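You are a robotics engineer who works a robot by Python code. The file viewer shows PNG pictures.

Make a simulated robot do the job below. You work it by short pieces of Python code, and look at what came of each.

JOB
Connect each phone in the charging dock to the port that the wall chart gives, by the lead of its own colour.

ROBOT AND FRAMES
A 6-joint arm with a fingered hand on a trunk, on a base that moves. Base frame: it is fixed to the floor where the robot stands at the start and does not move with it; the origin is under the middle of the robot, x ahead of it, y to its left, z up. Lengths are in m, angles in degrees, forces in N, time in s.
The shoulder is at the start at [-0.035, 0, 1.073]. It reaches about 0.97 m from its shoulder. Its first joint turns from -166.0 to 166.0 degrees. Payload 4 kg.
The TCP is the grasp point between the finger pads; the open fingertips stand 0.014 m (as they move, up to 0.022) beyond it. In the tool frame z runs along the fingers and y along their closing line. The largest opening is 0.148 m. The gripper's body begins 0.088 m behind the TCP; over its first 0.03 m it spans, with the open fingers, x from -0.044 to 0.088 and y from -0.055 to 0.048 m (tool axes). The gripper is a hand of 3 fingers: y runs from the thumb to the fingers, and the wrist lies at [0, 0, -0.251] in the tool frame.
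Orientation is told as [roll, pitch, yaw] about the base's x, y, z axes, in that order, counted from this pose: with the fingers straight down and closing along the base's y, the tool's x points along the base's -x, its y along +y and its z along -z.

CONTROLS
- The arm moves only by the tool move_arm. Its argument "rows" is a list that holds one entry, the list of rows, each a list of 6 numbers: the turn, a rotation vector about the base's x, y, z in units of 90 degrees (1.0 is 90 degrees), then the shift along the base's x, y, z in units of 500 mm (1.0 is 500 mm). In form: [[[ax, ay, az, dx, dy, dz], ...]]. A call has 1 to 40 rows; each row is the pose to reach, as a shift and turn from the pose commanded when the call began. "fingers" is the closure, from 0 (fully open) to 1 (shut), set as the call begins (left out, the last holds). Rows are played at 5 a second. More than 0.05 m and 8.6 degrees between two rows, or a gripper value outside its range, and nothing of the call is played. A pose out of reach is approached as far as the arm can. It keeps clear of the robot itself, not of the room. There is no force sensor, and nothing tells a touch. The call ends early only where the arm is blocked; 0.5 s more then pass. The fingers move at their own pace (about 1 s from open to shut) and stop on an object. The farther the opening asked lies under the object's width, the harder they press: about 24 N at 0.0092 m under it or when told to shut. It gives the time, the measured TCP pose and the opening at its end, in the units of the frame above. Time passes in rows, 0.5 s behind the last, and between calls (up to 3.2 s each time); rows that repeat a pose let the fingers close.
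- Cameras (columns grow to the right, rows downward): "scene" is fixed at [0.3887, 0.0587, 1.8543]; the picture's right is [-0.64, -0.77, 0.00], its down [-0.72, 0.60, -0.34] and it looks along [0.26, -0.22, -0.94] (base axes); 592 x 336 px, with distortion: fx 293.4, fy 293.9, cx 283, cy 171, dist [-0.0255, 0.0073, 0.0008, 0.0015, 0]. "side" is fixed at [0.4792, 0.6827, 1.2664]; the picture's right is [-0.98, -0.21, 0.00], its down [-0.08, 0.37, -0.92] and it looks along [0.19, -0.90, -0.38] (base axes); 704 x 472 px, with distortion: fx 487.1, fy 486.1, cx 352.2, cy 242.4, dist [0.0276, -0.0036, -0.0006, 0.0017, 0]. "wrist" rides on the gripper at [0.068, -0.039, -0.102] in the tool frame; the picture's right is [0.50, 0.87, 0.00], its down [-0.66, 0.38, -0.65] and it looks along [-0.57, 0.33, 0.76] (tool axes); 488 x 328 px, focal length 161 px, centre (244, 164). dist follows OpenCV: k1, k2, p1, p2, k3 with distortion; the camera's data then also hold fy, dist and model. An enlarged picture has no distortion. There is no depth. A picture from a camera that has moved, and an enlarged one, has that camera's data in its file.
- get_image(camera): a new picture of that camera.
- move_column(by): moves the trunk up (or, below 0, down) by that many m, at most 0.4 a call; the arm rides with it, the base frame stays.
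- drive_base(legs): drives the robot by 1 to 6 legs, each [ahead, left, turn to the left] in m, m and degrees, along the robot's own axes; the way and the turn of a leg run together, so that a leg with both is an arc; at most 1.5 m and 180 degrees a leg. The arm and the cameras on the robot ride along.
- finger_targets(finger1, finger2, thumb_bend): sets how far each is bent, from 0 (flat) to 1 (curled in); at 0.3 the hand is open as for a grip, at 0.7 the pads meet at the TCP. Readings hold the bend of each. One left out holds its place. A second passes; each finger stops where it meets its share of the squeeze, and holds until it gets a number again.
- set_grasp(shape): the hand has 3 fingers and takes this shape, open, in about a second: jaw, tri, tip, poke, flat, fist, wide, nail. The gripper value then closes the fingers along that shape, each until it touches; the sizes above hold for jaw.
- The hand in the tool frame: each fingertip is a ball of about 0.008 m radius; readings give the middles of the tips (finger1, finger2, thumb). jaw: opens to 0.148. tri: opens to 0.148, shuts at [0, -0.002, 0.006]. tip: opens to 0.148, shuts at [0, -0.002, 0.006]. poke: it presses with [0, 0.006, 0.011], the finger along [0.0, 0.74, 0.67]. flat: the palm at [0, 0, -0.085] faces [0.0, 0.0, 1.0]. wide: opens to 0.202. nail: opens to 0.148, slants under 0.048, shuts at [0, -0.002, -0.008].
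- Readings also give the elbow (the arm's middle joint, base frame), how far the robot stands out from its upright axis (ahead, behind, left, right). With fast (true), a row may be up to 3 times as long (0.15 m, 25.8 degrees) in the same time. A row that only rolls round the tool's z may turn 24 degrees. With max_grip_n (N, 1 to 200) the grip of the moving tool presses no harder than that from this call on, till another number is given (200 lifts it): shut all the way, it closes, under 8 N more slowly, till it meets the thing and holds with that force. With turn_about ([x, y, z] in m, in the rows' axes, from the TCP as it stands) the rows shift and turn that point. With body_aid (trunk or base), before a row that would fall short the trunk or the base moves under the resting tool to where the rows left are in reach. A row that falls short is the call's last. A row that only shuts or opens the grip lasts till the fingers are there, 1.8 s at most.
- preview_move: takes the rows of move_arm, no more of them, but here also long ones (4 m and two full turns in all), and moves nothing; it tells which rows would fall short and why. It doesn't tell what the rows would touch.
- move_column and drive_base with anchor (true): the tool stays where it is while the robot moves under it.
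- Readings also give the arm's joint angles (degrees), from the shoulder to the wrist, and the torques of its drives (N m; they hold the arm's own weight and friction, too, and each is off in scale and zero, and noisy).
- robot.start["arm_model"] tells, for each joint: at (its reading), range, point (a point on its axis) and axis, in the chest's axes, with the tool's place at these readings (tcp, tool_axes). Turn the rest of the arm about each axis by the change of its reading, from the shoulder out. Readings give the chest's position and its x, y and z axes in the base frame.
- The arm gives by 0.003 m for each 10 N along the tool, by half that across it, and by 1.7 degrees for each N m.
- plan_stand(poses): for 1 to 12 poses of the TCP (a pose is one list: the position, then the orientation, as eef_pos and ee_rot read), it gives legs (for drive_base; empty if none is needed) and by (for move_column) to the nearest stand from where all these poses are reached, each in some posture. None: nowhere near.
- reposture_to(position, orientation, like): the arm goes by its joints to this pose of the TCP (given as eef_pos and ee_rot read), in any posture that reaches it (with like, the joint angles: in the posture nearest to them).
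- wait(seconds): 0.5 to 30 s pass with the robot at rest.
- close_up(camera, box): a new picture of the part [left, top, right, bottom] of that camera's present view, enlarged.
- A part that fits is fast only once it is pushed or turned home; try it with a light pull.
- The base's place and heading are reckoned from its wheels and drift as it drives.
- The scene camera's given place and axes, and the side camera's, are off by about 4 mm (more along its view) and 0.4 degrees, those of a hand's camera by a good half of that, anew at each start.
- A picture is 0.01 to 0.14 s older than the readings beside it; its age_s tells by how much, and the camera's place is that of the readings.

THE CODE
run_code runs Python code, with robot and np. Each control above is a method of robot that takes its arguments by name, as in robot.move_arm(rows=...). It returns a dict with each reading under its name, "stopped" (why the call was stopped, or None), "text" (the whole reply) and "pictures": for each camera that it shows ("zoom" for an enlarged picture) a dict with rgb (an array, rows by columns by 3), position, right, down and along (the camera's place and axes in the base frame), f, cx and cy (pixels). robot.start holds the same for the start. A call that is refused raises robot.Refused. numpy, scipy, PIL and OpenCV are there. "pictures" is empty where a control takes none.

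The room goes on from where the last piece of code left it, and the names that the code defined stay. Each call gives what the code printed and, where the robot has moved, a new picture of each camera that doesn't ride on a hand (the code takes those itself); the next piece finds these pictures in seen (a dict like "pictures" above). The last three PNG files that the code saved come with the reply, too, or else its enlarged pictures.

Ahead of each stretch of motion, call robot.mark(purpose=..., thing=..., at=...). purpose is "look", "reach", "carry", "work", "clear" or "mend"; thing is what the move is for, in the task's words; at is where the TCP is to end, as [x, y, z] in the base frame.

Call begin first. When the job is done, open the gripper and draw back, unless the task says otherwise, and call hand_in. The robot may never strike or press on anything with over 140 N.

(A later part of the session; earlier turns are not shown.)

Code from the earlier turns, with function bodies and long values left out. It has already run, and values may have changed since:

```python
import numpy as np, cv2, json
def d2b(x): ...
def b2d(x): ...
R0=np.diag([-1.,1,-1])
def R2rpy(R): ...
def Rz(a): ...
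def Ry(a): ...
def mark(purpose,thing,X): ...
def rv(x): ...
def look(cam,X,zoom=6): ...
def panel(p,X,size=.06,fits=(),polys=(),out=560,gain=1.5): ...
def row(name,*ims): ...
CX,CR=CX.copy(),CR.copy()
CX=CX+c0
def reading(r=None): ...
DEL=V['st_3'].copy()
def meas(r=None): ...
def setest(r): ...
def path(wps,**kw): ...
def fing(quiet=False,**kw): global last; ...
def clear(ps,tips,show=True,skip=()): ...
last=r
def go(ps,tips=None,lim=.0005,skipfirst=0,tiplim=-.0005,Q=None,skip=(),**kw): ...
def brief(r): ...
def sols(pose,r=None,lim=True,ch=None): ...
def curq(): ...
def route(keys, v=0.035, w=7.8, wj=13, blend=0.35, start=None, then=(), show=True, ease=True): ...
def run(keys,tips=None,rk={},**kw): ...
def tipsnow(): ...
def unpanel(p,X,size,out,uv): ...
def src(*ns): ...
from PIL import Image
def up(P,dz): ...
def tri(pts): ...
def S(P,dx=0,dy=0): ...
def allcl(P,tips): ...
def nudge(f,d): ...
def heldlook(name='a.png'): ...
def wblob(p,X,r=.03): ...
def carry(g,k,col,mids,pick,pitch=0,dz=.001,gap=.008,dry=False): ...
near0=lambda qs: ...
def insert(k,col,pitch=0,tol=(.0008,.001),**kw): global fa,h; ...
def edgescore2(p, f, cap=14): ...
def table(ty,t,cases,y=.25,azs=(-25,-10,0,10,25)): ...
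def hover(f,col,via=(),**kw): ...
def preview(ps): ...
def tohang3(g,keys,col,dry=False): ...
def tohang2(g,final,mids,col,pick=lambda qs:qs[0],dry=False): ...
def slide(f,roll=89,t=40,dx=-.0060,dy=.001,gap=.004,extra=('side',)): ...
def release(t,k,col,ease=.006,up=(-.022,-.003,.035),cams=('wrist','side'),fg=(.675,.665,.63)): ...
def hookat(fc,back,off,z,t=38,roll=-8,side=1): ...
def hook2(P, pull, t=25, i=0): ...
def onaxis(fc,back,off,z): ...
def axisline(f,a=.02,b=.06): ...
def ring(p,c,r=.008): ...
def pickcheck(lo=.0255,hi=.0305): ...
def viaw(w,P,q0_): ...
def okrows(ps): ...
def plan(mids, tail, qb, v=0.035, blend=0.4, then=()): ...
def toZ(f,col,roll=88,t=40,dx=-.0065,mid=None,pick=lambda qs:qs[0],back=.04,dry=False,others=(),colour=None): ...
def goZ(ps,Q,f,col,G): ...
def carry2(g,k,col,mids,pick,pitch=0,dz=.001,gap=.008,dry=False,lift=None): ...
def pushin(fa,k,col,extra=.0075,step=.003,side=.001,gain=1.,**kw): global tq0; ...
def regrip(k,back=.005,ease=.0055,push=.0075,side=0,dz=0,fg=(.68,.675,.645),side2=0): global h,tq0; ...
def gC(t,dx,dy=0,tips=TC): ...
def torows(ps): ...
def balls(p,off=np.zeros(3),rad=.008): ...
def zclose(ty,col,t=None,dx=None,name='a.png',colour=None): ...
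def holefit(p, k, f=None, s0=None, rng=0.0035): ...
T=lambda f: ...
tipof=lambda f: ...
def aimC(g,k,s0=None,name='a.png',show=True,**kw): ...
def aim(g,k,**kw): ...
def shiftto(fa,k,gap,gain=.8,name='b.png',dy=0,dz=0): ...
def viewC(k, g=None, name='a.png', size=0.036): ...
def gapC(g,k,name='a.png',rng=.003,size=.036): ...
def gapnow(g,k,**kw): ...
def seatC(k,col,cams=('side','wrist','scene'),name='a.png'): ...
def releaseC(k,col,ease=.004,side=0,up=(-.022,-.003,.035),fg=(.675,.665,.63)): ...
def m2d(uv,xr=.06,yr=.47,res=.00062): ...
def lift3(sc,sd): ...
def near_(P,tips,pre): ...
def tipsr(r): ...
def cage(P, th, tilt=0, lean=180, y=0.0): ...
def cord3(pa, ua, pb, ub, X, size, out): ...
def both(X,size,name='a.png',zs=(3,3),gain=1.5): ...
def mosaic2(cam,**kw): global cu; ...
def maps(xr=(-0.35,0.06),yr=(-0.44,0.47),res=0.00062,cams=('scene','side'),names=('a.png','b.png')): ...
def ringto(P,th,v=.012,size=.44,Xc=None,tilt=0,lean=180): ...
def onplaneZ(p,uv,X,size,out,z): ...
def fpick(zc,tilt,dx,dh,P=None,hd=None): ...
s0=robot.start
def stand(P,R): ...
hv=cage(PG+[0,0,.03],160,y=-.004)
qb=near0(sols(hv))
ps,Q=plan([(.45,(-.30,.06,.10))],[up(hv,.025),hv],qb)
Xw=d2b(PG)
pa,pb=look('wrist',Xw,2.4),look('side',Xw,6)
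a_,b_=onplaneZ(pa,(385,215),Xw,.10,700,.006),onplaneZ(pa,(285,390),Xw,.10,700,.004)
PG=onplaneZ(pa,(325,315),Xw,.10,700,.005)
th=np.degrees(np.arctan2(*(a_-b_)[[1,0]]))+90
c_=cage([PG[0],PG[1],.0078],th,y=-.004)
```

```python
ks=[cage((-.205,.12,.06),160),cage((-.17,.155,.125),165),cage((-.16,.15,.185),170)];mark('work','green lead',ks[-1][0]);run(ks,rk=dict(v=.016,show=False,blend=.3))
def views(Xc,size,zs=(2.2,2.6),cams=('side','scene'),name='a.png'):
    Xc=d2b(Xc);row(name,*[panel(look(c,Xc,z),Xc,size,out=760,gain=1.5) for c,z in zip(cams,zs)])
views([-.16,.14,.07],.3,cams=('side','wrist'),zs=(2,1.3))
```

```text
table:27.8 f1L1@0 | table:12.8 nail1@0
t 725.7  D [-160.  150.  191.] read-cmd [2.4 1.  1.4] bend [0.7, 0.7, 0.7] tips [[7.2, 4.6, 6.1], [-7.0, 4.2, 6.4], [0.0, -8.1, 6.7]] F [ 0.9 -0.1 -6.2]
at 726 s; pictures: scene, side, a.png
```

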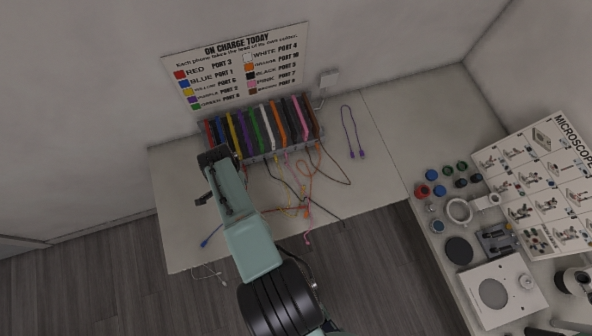

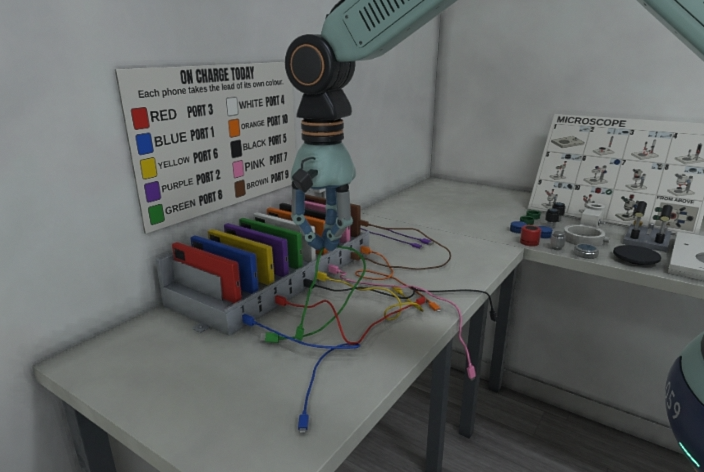

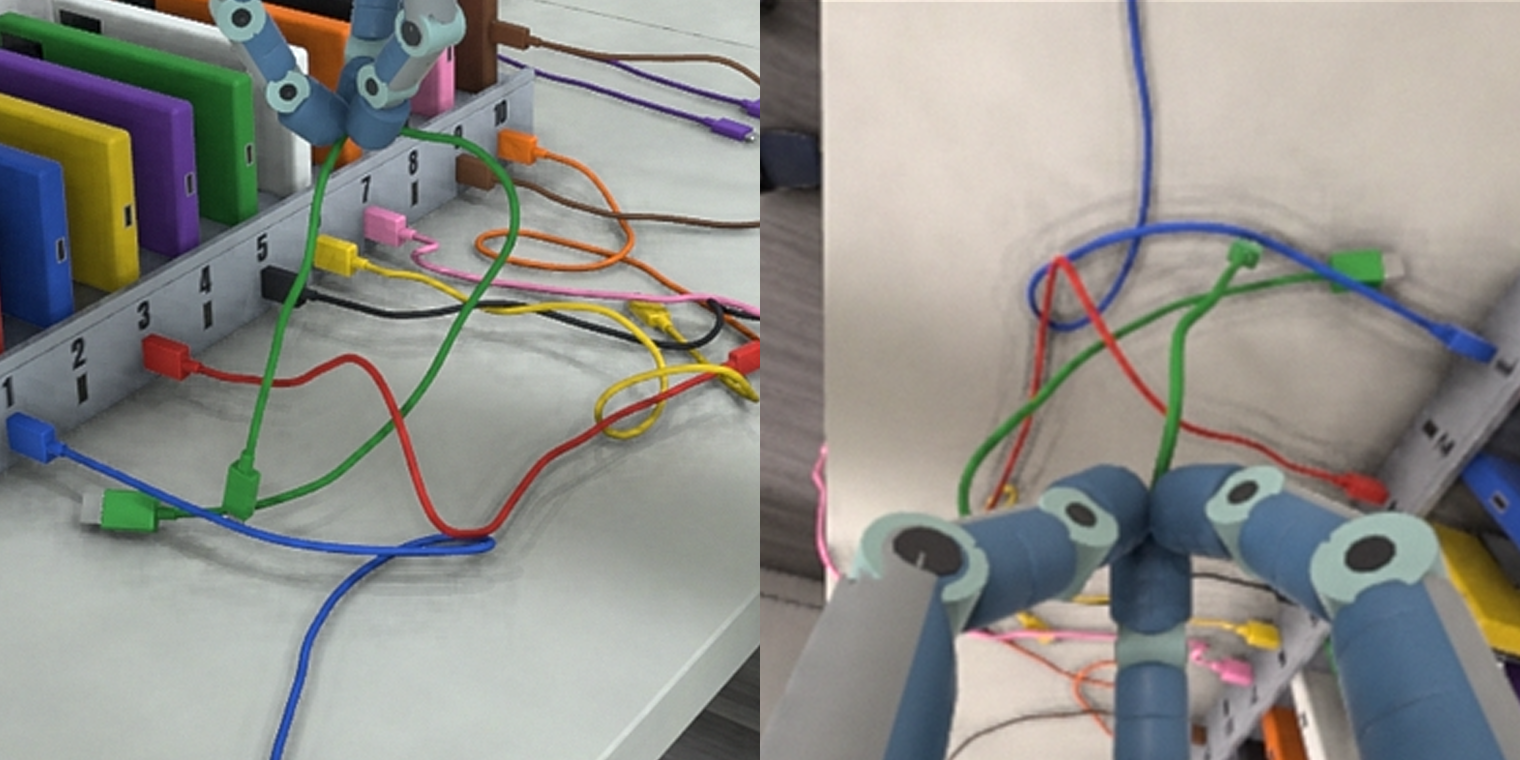

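```python
ks=[cage((-.21,.06,.205),175),cage((-.245,-.06,.205),180)];mark('work','green lead',ks[-1][0]);run(ks,rk=dict(v=.016,show=False,blend=.3))
views([-.18,.05,.06],.36,cams=('side','wrist'),zs=(2,1.1))
```

```text
t 730.1  D [-245.  -60.  211.] read-cmd [ 1.8  1.9 -1.6] bend [0.7, 0.7, 0.7] tips [[7.2, 4.6, 6.1], [-7.0, 4.2, 6.4], [0.0, -8.1, 6.7]] F [ 0.3 -0.  -2. ]
at 731 s; pictures: scene, side, a.png
```

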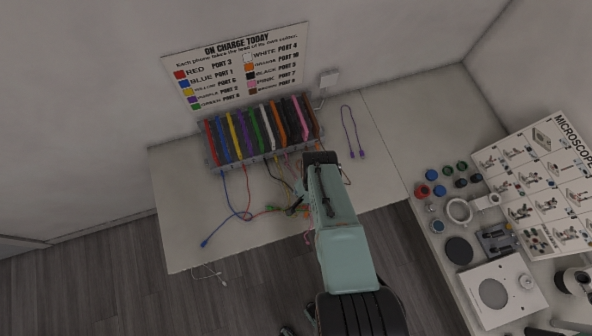

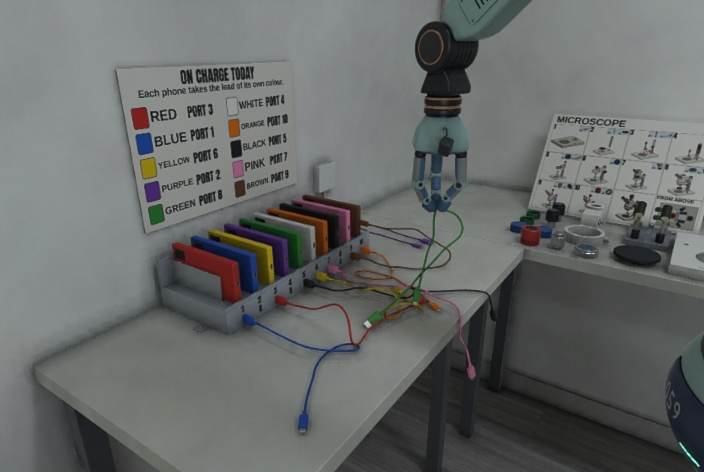

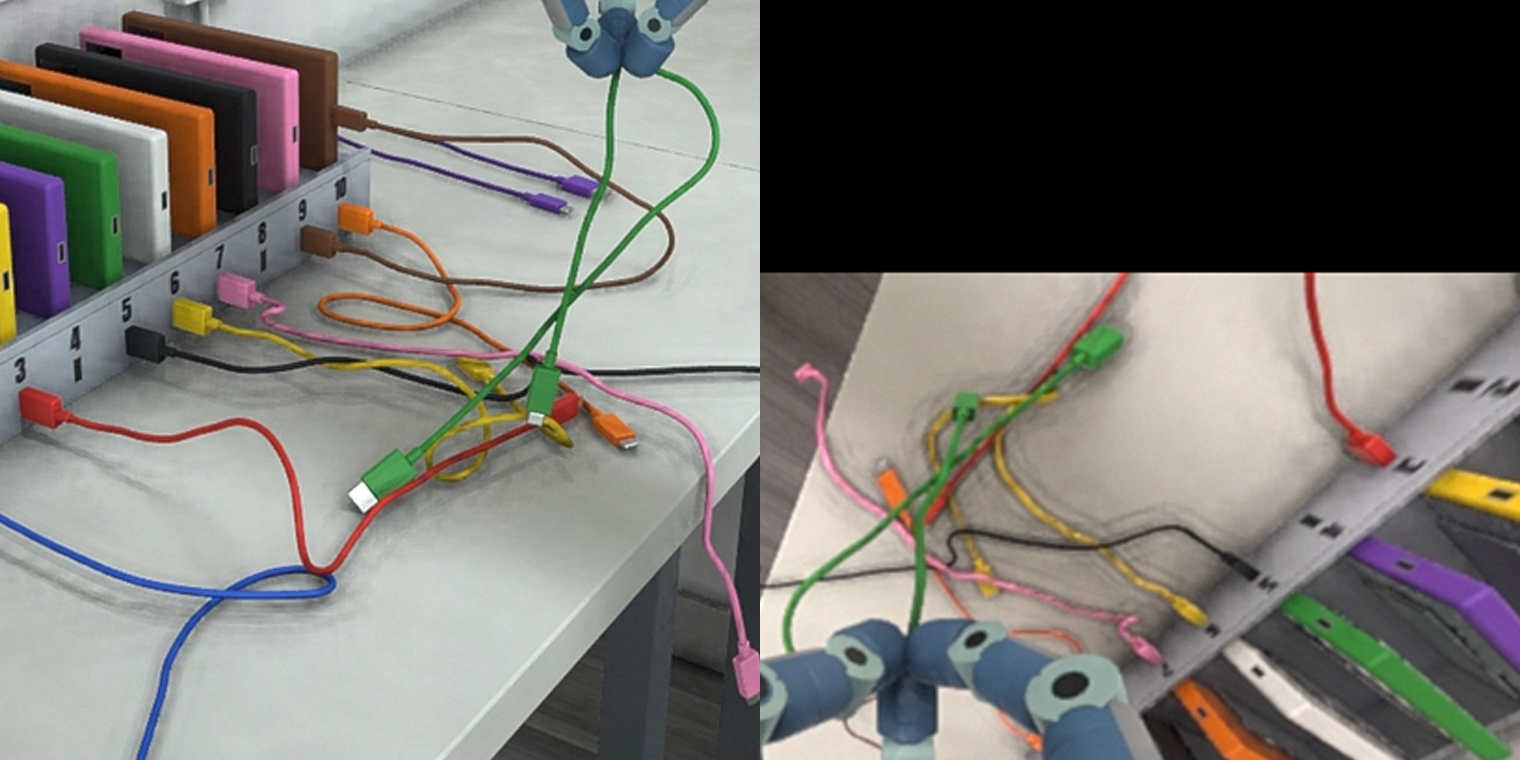

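```python
ks=[cage((-.19,0.0,.32),200),cage((-.10,.05,.335),235),cage((-.075,.06,.315),255),cage((-.17,.07,.27),270),cage((-.29,.085,.19),270),cage((-.335,.09,.135),270)]
ps,Q=route(ks,v=.022,blend=.3);print(okrows(ps));mark('carry','green lead',ks[-1][0]);go(ps,Q=Q)
views([-.2,.08,.04],.4,cams=('side','wrist'),zs=(1.8,1.1))
```

```text
rows 31 keys [[5, 49, -15], [3, 70, -27], [2, 84, -55], [2, 86, -74], [2, 65, -89], [3, 43, -87], [3, 31, -86]] later []
True

t 737.3  D [-335.   90.  141.] read-cmd [1.2 1.5 0.6] bend [0.7, 0.7, 0.7] tips [[7.2, 4.6, 6.1], [-7.0, 4.2, 6.4], [0.0, -8.1, 6.7]] F [ 0.3 -0.2  5.4]
at 738 s; pictures: scene, side, a.png
```

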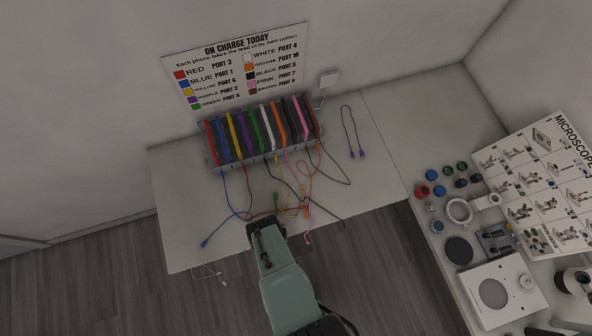

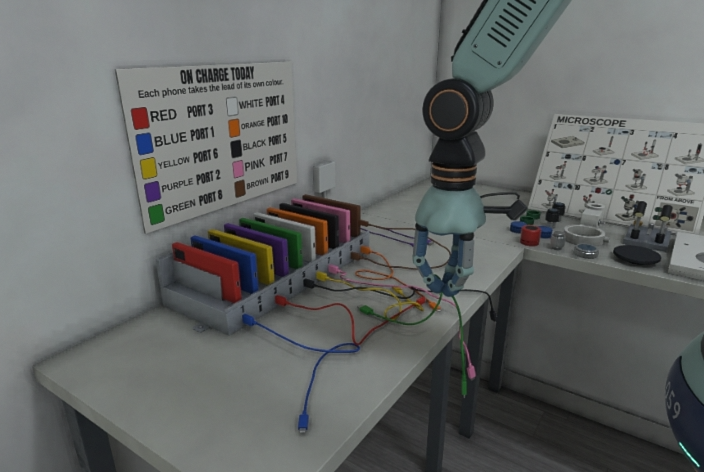

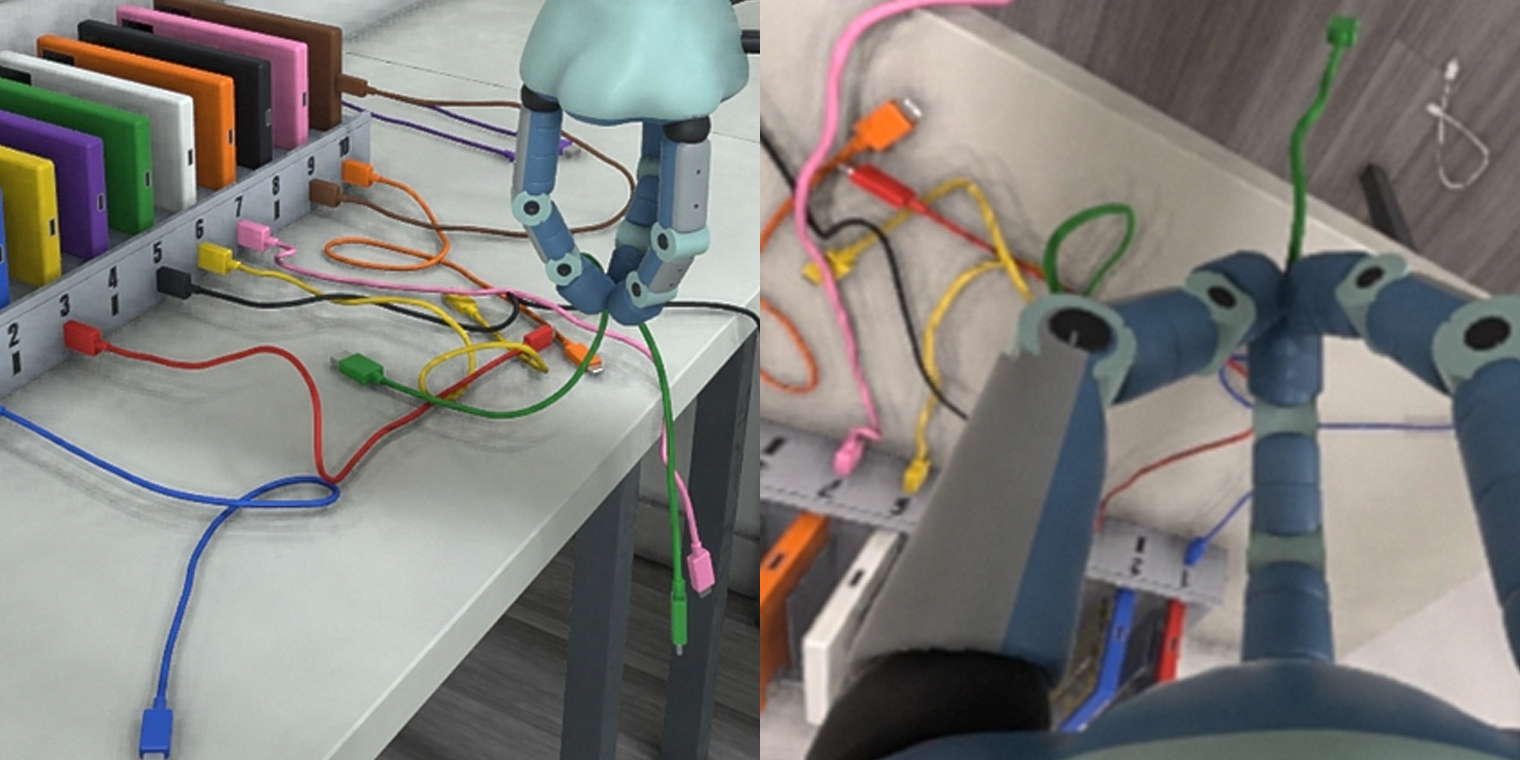

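```python
ks=[cage((-.27,.09,.24),270),cage((-.17,.10,.335),270),cage((-.07,.145,.345),270)]
ps,Q=route(ks,v=.022,blend=.3);print(okrows(ps));mark('mend','green lead',ks[-1][0]);go(ps,Q=Q)
robot.wait(seconds=1.5);X=d2b([-.07,.14,.05]);ps_=[look('side',X,3),look('wrist',X,3)];row('a.png',*[panel(p,X,.2,out=700) for p in ps_])
```

```text
rows 19 keys [[3, 31, -86], [2, 51, -86], [2, 74, -85], [1, 98, -82]] later []
True

t 741.8  D [-70. 145. 351.] read-cmd [0.4 0.1 0.7] bend [0.7, 0.7, 0.7] tips [[5.7, 3.9, 5.6], [-7.0, 4.2, 6.4], [0.0, -8.1, 6.7]] F [ 1.   0.1 -8.8]
at 744 s; pictures: scene, side, a.png
```

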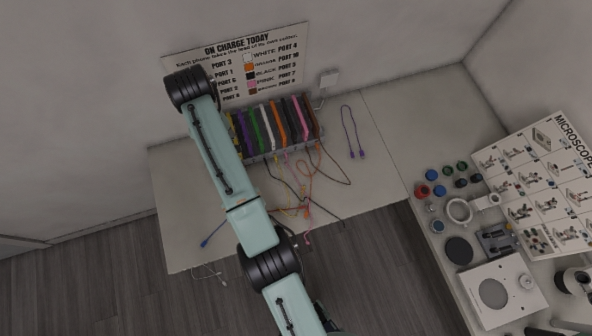

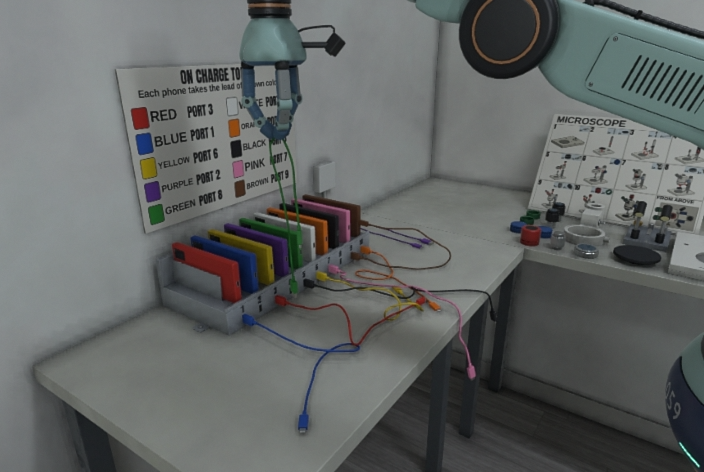

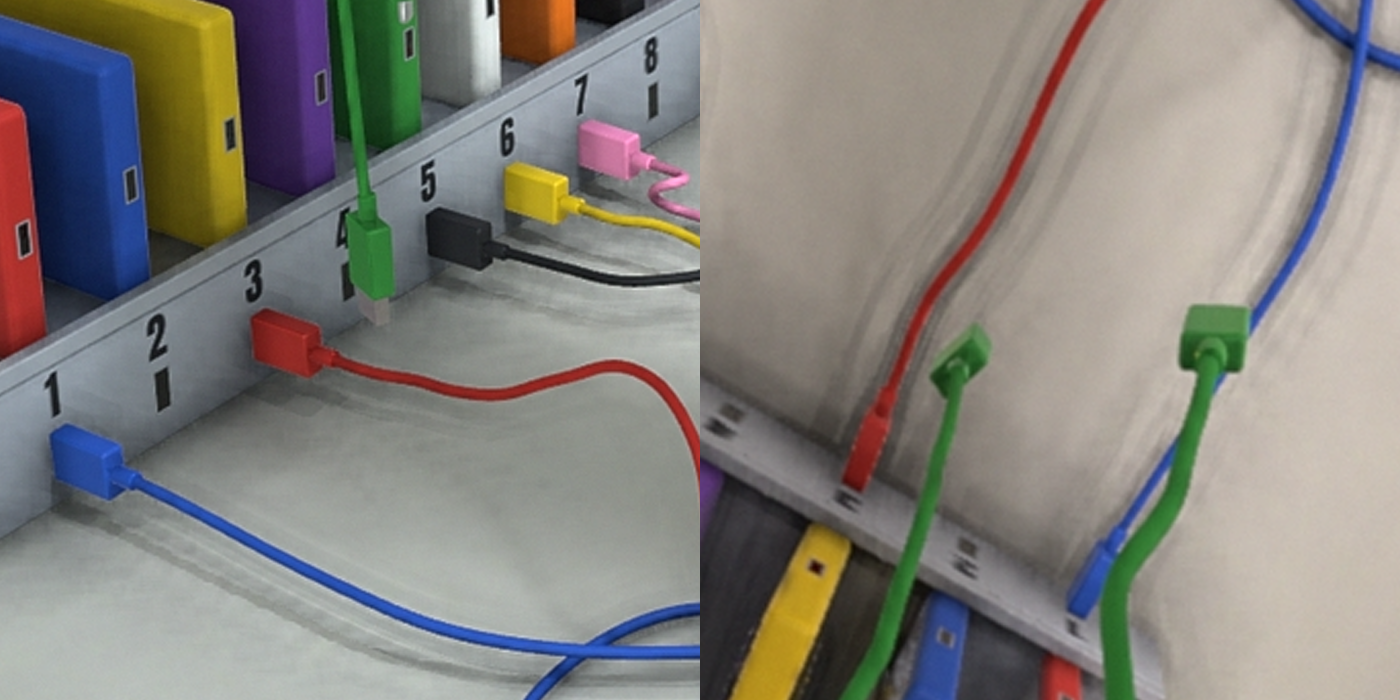

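```python
XA=tri([(ps_[0],unpanel(ps_[0],X,.2,700,(370,255))),(ps_[1],unpanel(ps_[1],X,.2,700,(262,358)))]);print(b2d(XA))
XC=tri([(ps_[0],unpanel(ps_[0],X,.2,700,(405,-25))),(ps_[1],unpanel(ps_[1],X,.2,700,(515,338)))]);print(b2d(XC));Image.new('RGB',(8,8)).save('a.png')
```

```text
[-0.0596  0.1183  0.0682]
[-0.1098  0.1552  0.1797]
at 744 s; pictures: a.png
```

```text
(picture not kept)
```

```python
ks=[cage((-.055,.172,.295),270),cage((-.11,.165,.262),270),cage((-.21,.15,.222),270),cage((-.288,.145,.188),270),cage((-.305,.145,.10),270),cage((-.305,.145,.02),270)]
ps,Q=route(ks,v=.02,blend=.3);print(okrows(ps));mark('carry','green lead',ks[-1][0]);go(ps,Q=Q)
views([-.22,.14,-.03],.42,cams=('side','wrist'),zs=(1.7,1.1))
```

```text
rows 27 keys [[1, 97, -82], [1, 95, -79], [1, 73, -80], [1, 55, -79], [1, 43, -78], [2, 30, -78], [3, 20, -79]] later []
False
table:22.1 f3L1@26 | table:7.1 nail3@26
t 744.1  D [-305.  145.   26.] read-cmd [235.8  -0.  325.7] bend [0.7, 0.7, 0.7] tips [[5.7, 3.9, 5.6], [-7.0, 4.2, 6.4], [0.0, -8.1, 6.7]] F [ -3.9  -0.  -10.2]
at 744 s; pictures: scene, side, a.png
```

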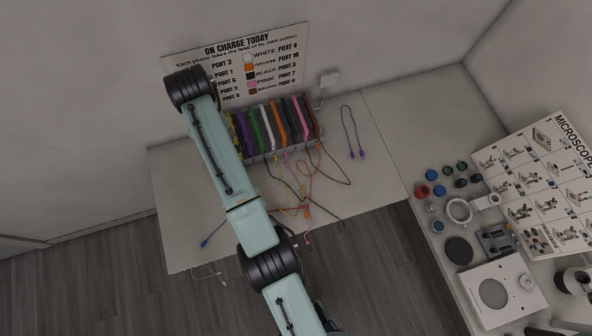

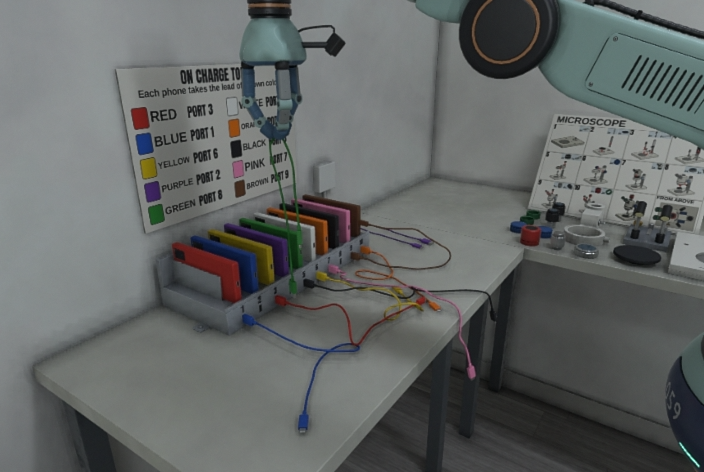

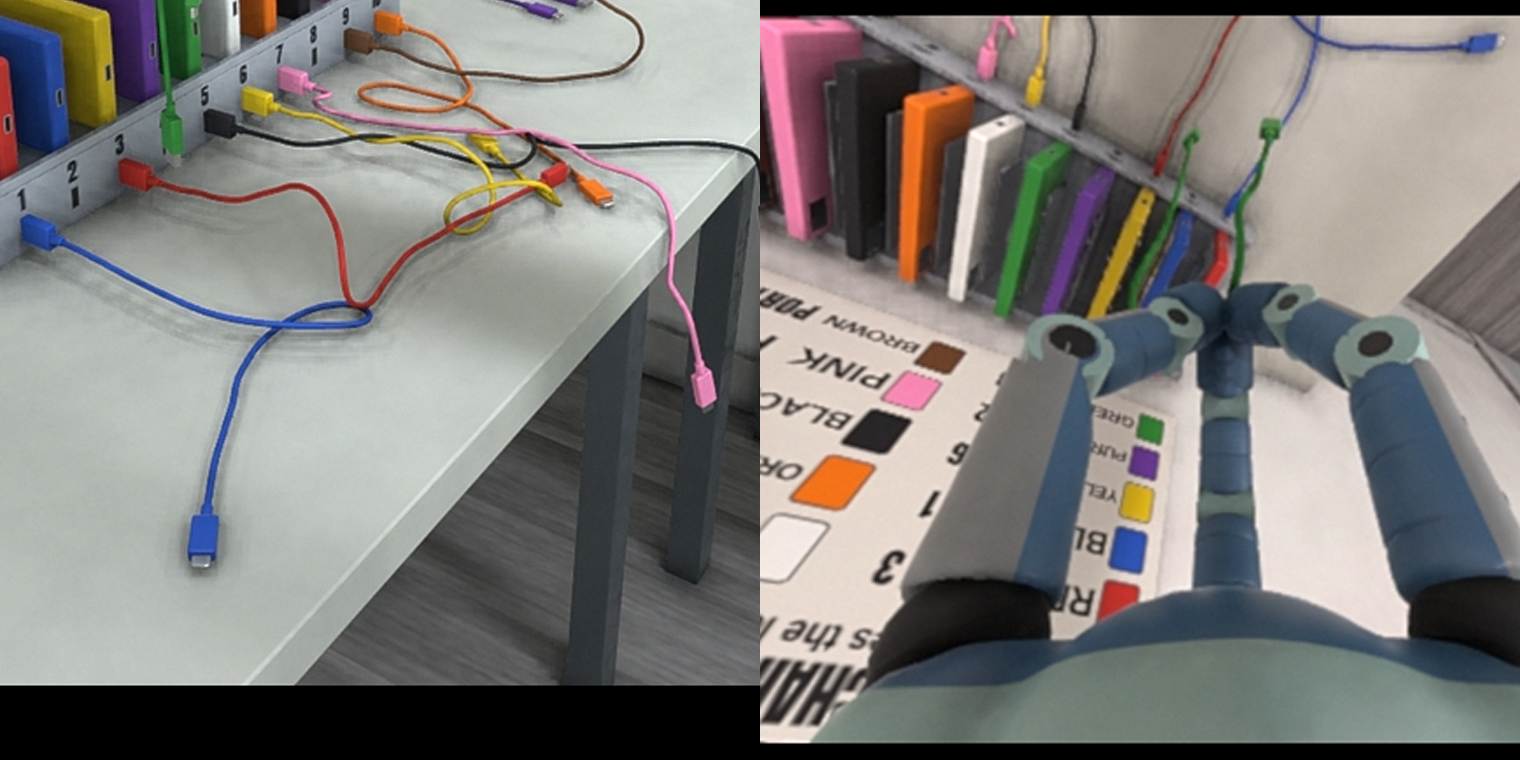

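```python
print(last['text'][:700])
def play(ps,quiet=False,**kw):
    global CX,CR,last
    ps=[(X-DEL[:3],rv(DEL[3:]).T@R) for X,R in ps]
    while ps:
        part,ps=ps[:40],ps[40:]
        r=robot.move_arm(rows=torows(part),**kw);last=r
        if r['stopped'] or np.linalg.norm(reading(r)[0]-part[-1][0])>.015 or 'short' in r['text'][:300]:
            print('STOPPED/SHORT',r['text'][:400]);CX,CR=reading(r);setest(r);raise RuntimeError('short')
        CX,CR=part[-1][0].copy(),part[-1][1].copy();setest(r)
    if not quiet: brief(r)
    return r
CX,CR=reading(last);setest(last);print(b2d(meas()[0]),curq().round(),S(ks[0]),S(ks[1]));Image.new('RGB',(8,8)).save('a.png')
```

```text
t: 744.1
eef_pos: [0.7414, -0.0282, 1.1518]
ee_rot: [-0.3, 0.2, -22.7]
opening: 0.0
shape: fingers
bend: [0.7, 0.7, 0.7]
fingertips: [[0.0057, 0.0039, 0.0056], [-0.007, 0.0042, 0.0064], [0.0, -0.0081, 0.0067]]
joint angles: [13.8, 57.3, 0.0, 12.9, 1.2, 104.2, -81.1]
joint torques: [0.95, -26.2, -0.51, -6.65, -0.04, 0.02, 0.0]
elbow: [0.4259, 0.0506, 1.2784]
out of reach, approached as far as the arm can: row 1 (row 1: the arm is stretched; short by 0.005 m and 0.0 degrees)
joints allow a turn about the tool's z of: [250.0, -90.0]
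trunk travel left (down, up): [-0.296, 0.021]
robot x, y, heading: [0.0995, 0.1329, -0.5]
stands out: [0.696, 0.26, 0.362, 0.26]
chest position: [0.0556, 0.133, 1.1
[-0.0692  0.145   0.3517] [ 14.  52.  23.   1.  99. -81.] [[12, 57, 22, 1, 95, -79]] [[11, 40, 61, 1, 73, -80]]
at 744 s; pictures: a.png
```

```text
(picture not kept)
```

```python
ks=[cage((-.078,.168,.292),270),cage((-.12,.165,.26),270),cage((-.21,.15,.222),270),cage((-.288,.145,.188),270),cage((-.305,.145,.10),270),cage((-.305,.145,.02),270)]
ps=path(ks,v=.02);assert okrows(ps);clear(ps,tipsnow());mark('carry','green lead',ks[-1][0]);play(ps)
views([-.22,.14,-.03],.42,cams=('side','wrist'),zs=(1.7,1.1))
```

```text
table:22.1 f3L1@25 | table:7.1 nail3@25
t 749.8  D [-305.  145.   26.] read-cmd [-1.2  0.3 -1.3] bend [0.71, 0.7, 0.7] tips [[6.6, 3.0, 4.9], [-7.0, 4.2, 6.4], [0.0, -8.1, 6.7]] F [ 0.7 -1.3  1.6]
at 750 s; pictures: scene, side, a.png
```

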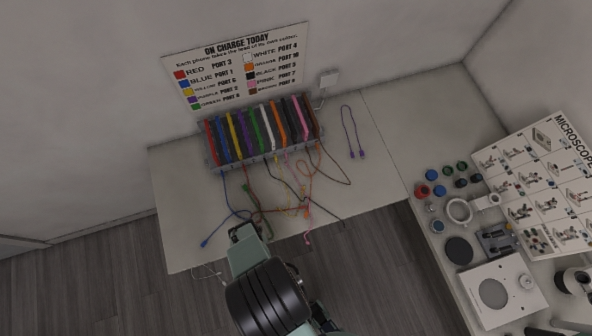

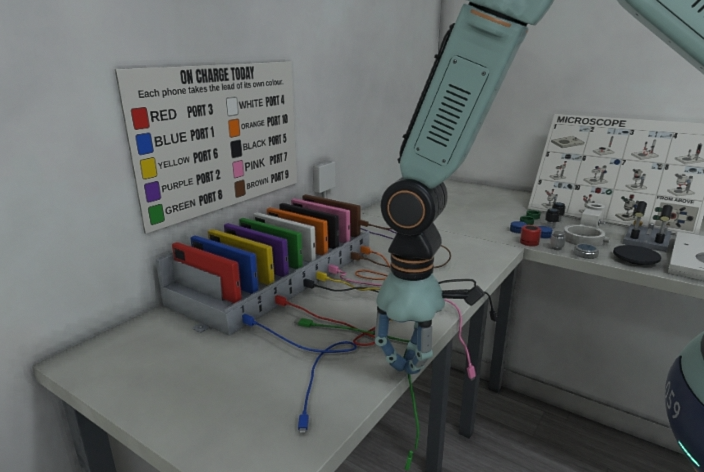

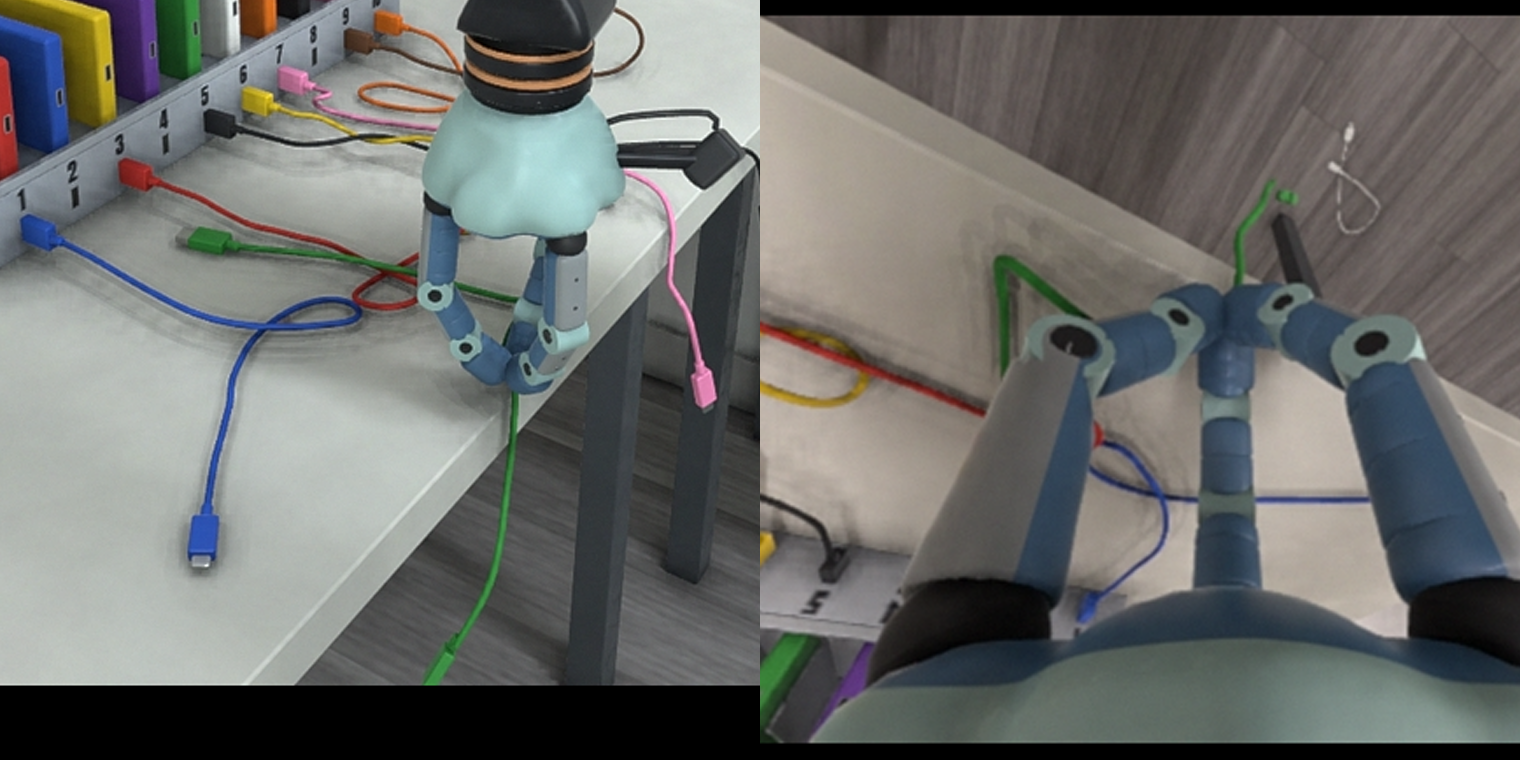

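```python
ks=[cage((-.322,.11,.018),270),cage((-.338,.078,.0),270)];mark('carry','green lead',ks[-1][0]);run(ks,rk=dict(v=.01,show=False,blend=.3),tiplim=-.002)
views([-.22,.1,-.05],.42,cams=('side','wrist'),zs=(1.7,1.1))
```

```text
table:6.6 f2L1@9 | table:6.6 nail3@1
t 752.5  D [-338.   78.    6.] read-cmd [-0.7  1.5 -2. ] bend [0.71, 0.7, 0.7] tips [[4.7, 2.7, 4.6], [-7.0, 4.2, 6.4], [0.0, -8.1, 6.7]] F [1.5 0.2 3.5]
at 753 s; pictures: scene, side, a.png
```

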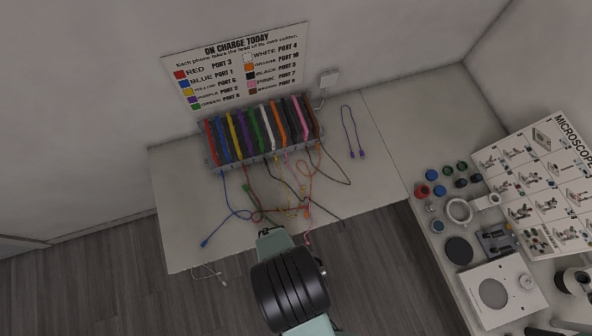

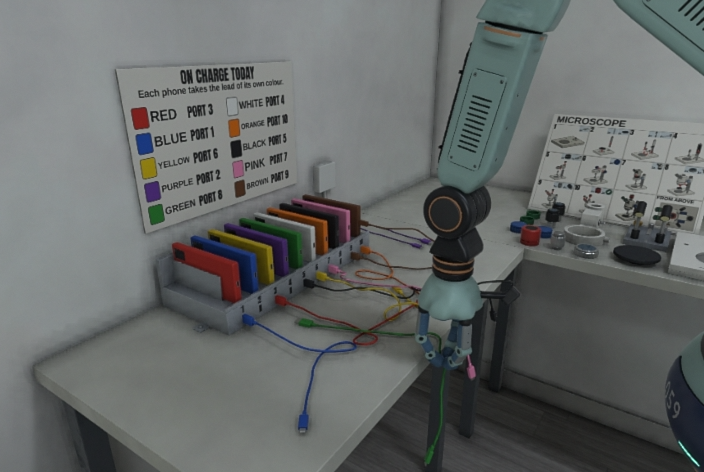

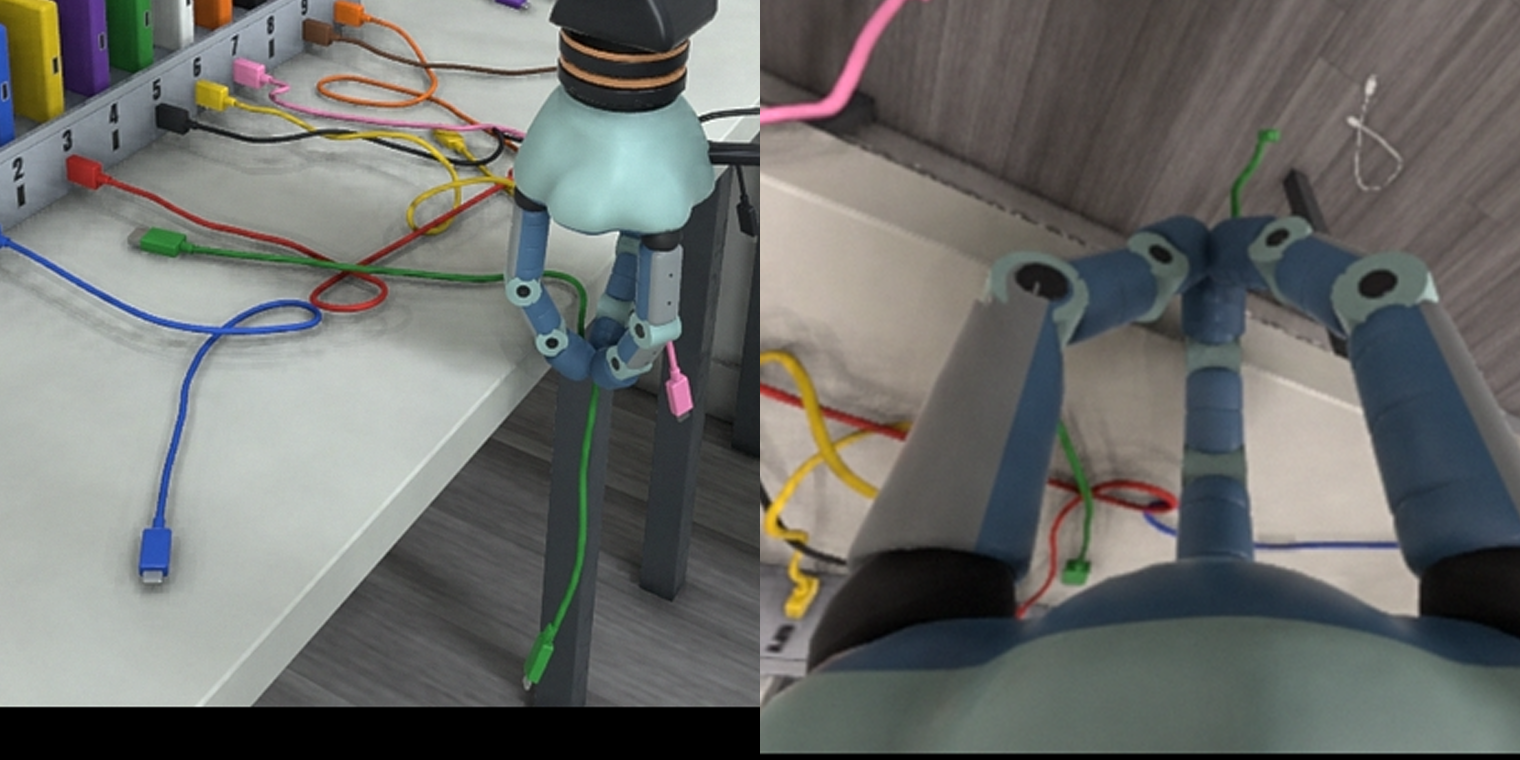

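```python
ks=[cage((-.345,.06,-.02),270,15),cage((-.348,.045,-.042),270,28)];print([S(k_) for k_ in ks],allcl(ks[-1],tipsr(.024)));ps=path(ks,v=.01);assert okrows(ps);clear(ps,tipsnow());play(ps)
mark('clear','green lead',cage((-.40,.06,.0),270,28)[0]);fing(finger1=.63,finger2=.63,thumb_bend=.61,quiet=True)
views([-.24,.08,-.08],.45,cams=('side','wrist'),zs=(1.6,1.1))
```

```text
[[[18, 42, 135, -3, -17, -83]], [[20, 50, 141, -1, -45, -86]]] (9.6, 'f2L1', 'table')
Traceback (most recent call last):
  File "code498", line 1, in <module>
    ks=[cage((-.345,.06,-.02),270,15),cage((-.348,.045,-.042),270,28)];print([S(k_) for k_ in ks],allcl(ks[-1],tipsr(.024)));ps=path(ks,v=.01);assert okrows(ps);clear(ps,tipsnow());play(ps)
                                                                                                                                                      ~~~~~~^^^^
AssertionError
at 754 s; pictures: scene, side
```

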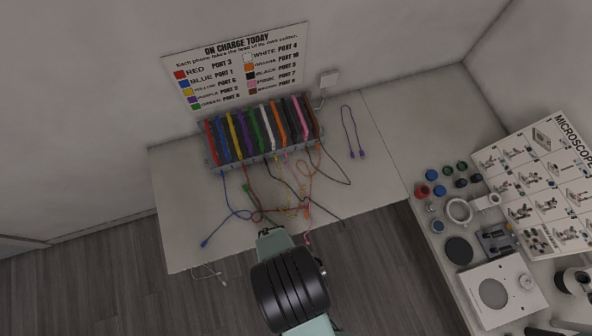

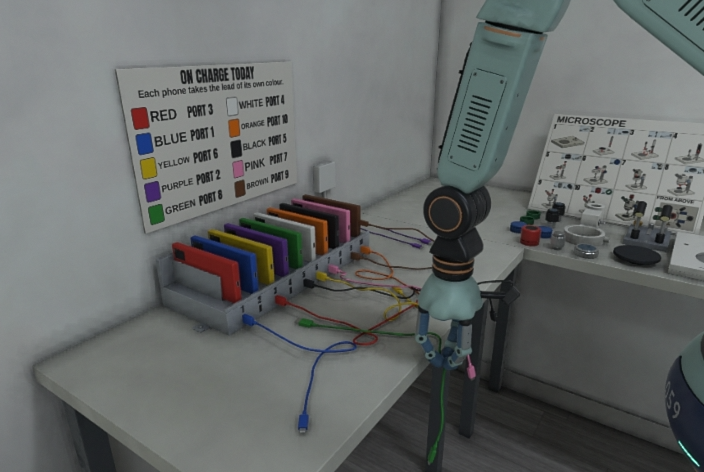

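```python
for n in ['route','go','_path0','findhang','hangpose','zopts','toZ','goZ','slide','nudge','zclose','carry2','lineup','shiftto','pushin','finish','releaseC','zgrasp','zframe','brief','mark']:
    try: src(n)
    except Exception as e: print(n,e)
maps()
print(b2d(meas()[0]),curq().round(1))
```

```text
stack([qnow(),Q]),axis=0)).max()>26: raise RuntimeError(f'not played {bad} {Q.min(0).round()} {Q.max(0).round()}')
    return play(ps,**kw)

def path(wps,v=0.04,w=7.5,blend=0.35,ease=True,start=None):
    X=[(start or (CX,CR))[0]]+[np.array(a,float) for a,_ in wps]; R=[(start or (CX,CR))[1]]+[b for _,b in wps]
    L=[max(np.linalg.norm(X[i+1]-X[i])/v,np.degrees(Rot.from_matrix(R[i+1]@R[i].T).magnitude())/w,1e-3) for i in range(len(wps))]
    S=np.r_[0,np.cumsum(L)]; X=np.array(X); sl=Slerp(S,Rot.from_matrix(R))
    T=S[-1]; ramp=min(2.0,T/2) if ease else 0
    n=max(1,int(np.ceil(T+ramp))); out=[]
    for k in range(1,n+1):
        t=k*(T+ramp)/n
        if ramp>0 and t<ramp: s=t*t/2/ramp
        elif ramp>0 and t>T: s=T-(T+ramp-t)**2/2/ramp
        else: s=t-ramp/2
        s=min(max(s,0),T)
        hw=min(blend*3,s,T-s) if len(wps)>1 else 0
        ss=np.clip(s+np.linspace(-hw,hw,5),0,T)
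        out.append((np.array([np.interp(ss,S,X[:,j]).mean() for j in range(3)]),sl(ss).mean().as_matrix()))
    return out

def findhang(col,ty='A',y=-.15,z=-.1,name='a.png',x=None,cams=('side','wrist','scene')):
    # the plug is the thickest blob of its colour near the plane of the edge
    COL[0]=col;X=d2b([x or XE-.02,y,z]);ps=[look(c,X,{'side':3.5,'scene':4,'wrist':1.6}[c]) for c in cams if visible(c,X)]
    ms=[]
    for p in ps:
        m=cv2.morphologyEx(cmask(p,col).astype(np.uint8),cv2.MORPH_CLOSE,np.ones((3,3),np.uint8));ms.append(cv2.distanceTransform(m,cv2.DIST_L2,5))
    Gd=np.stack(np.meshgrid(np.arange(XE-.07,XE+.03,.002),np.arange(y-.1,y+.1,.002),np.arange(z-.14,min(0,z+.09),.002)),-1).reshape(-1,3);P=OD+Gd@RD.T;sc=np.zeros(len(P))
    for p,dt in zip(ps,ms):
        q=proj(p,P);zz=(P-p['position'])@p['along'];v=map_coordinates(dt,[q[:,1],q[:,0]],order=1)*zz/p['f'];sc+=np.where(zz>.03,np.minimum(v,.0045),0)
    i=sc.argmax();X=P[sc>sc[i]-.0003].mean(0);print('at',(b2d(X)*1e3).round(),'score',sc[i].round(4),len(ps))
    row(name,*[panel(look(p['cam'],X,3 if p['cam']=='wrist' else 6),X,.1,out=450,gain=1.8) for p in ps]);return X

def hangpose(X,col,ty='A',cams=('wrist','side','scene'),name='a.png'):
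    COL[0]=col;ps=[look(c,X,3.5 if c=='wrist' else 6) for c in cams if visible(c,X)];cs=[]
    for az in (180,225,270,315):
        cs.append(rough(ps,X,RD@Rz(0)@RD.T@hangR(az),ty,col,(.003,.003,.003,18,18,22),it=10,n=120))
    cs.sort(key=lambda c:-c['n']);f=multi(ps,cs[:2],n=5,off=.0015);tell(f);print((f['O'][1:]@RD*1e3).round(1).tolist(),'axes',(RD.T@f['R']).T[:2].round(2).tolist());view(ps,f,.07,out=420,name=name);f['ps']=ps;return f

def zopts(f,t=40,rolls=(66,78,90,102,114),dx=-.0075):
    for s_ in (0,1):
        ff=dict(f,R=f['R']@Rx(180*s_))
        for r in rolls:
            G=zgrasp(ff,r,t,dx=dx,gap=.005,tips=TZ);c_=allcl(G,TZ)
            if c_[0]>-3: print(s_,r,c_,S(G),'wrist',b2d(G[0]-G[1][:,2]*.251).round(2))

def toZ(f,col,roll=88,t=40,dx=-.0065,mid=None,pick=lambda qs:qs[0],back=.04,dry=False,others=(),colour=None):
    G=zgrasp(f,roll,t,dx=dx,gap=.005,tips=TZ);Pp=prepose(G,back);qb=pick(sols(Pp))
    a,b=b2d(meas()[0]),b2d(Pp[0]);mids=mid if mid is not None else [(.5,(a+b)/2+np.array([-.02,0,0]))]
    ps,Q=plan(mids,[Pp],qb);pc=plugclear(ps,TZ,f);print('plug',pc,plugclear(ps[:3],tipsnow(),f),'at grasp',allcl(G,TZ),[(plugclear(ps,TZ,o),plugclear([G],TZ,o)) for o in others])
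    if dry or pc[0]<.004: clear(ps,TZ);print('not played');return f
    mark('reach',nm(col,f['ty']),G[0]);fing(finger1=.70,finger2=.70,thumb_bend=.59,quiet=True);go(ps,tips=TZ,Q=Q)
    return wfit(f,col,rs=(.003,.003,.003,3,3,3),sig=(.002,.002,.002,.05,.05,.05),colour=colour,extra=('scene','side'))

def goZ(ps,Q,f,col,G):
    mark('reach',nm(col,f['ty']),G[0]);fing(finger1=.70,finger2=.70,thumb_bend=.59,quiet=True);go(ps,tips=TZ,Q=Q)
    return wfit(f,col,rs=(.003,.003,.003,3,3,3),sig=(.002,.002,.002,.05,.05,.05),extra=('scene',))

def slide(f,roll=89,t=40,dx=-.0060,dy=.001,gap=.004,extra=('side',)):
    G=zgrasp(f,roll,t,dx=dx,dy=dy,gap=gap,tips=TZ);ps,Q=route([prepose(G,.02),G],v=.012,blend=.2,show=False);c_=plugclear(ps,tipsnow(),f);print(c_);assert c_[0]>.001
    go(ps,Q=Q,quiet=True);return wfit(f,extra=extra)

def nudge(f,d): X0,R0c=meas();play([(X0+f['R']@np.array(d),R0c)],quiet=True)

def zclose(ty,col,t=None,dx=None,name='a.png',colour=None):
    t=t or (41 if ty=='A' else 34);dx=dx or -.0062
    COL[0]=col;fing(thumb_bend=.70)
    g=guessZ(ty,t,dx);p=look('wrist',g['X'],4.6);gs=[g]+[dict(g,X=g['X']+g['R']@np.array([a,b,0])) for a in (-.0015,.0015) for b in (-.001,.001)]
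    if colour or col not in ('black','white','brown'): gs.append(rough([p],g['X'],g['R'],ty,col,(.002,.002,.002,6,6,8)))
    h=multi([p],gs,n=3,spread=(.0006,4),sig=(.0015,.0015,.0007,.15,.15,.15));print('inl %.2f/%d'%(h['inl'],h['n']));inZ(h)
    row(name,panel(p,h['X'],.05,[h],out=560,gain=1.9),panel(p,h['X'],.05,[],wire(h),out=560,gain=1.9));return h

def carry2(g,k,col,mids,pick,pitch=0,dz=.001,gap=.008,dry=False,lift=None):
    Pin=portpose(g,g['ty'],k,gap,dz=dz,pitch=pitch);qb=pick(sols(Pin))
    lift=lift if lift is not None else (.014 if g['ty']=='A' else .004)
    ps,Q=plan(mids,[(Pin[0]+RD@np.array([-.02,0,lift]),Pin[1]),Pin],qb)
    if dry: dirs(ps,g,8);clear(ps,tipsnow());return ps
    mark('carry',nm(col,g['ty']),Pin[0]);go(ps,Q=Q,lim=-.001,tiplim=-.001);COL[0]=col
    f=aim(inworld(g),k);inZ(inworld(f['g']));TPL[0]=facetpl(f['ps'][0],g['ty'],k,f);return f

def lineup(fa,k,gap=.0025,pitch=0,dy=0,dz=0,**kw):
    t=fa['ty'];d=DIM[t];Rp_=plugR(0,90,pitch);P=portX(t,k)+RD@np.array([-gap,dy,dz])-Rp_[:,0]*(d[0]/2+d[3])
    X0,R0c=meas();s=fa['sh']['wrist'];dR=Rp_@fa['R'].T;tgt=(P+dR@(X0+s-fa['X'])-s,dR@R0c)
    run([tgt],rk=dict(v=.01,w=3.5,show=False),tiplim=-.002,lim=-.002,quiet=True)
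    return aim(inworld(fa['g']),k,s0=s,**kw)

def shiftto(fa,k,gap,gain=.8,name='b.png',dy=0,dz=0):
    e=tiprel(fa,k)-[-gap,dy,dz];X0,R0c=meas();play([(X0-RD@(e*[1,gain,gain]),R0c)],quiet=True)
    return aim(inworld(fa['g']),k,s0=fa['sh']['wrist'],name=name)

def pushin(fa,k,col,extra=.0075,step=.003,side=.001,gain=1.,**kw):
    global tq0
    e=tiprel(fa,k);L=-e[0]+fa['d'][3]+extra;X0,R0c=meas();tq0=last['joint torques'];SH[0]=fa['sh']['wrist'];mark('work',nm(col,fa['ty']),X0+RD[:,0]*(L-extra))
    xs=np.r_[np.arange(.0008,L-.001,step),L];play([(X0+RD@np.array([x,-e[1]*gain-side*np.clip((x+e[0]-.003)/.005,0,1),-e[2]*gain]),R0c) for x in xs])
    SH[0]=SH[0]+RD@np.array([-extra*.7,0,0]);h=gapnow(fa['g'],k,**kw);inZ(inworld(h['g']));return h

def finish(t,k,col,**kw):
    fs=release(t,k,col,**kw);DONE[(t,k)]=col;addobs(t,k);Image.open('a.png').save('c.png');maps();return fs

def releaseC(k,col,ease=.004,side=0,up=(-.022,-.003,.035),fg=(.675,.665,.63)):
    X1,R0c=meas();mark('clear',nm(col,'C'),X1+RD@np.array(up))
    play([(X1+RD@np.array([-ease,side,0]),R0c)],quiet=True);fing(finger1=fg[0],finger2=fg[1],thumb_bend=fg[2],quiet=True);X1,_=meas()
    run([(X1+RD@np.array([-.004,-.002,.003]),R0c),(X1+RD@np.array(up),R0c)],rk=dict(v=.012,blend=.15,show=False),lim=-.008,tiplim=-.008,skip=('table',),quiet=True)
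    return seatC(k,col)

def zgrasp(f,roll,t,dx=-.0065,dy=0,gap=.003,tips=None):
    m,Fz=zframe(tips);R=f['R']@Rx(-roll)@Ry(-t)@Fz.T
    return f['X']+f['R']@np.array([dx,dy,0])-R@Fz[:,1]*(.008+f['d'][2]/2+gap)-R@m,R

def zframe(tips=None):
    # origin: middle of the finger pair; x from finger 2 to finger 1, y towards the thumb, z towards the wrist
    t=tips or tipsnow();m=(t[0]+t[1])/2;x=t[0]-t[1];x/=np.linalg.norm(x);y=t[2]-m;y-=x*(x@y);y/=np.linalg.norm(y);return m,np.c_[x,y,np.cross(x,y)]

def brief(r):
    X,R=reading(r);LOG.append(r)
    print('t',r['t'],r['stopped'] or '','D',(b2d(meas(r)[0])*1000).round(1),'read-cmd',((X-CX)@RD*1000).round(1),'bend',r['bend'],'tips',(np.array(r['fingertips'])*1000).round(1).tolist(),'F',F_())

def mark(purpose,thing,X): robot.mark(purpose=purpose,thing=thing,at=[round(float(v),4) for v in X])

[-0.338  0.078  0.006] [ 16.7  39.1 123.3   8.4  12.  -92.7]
at 754 s; pictures: a.png, b.png
```

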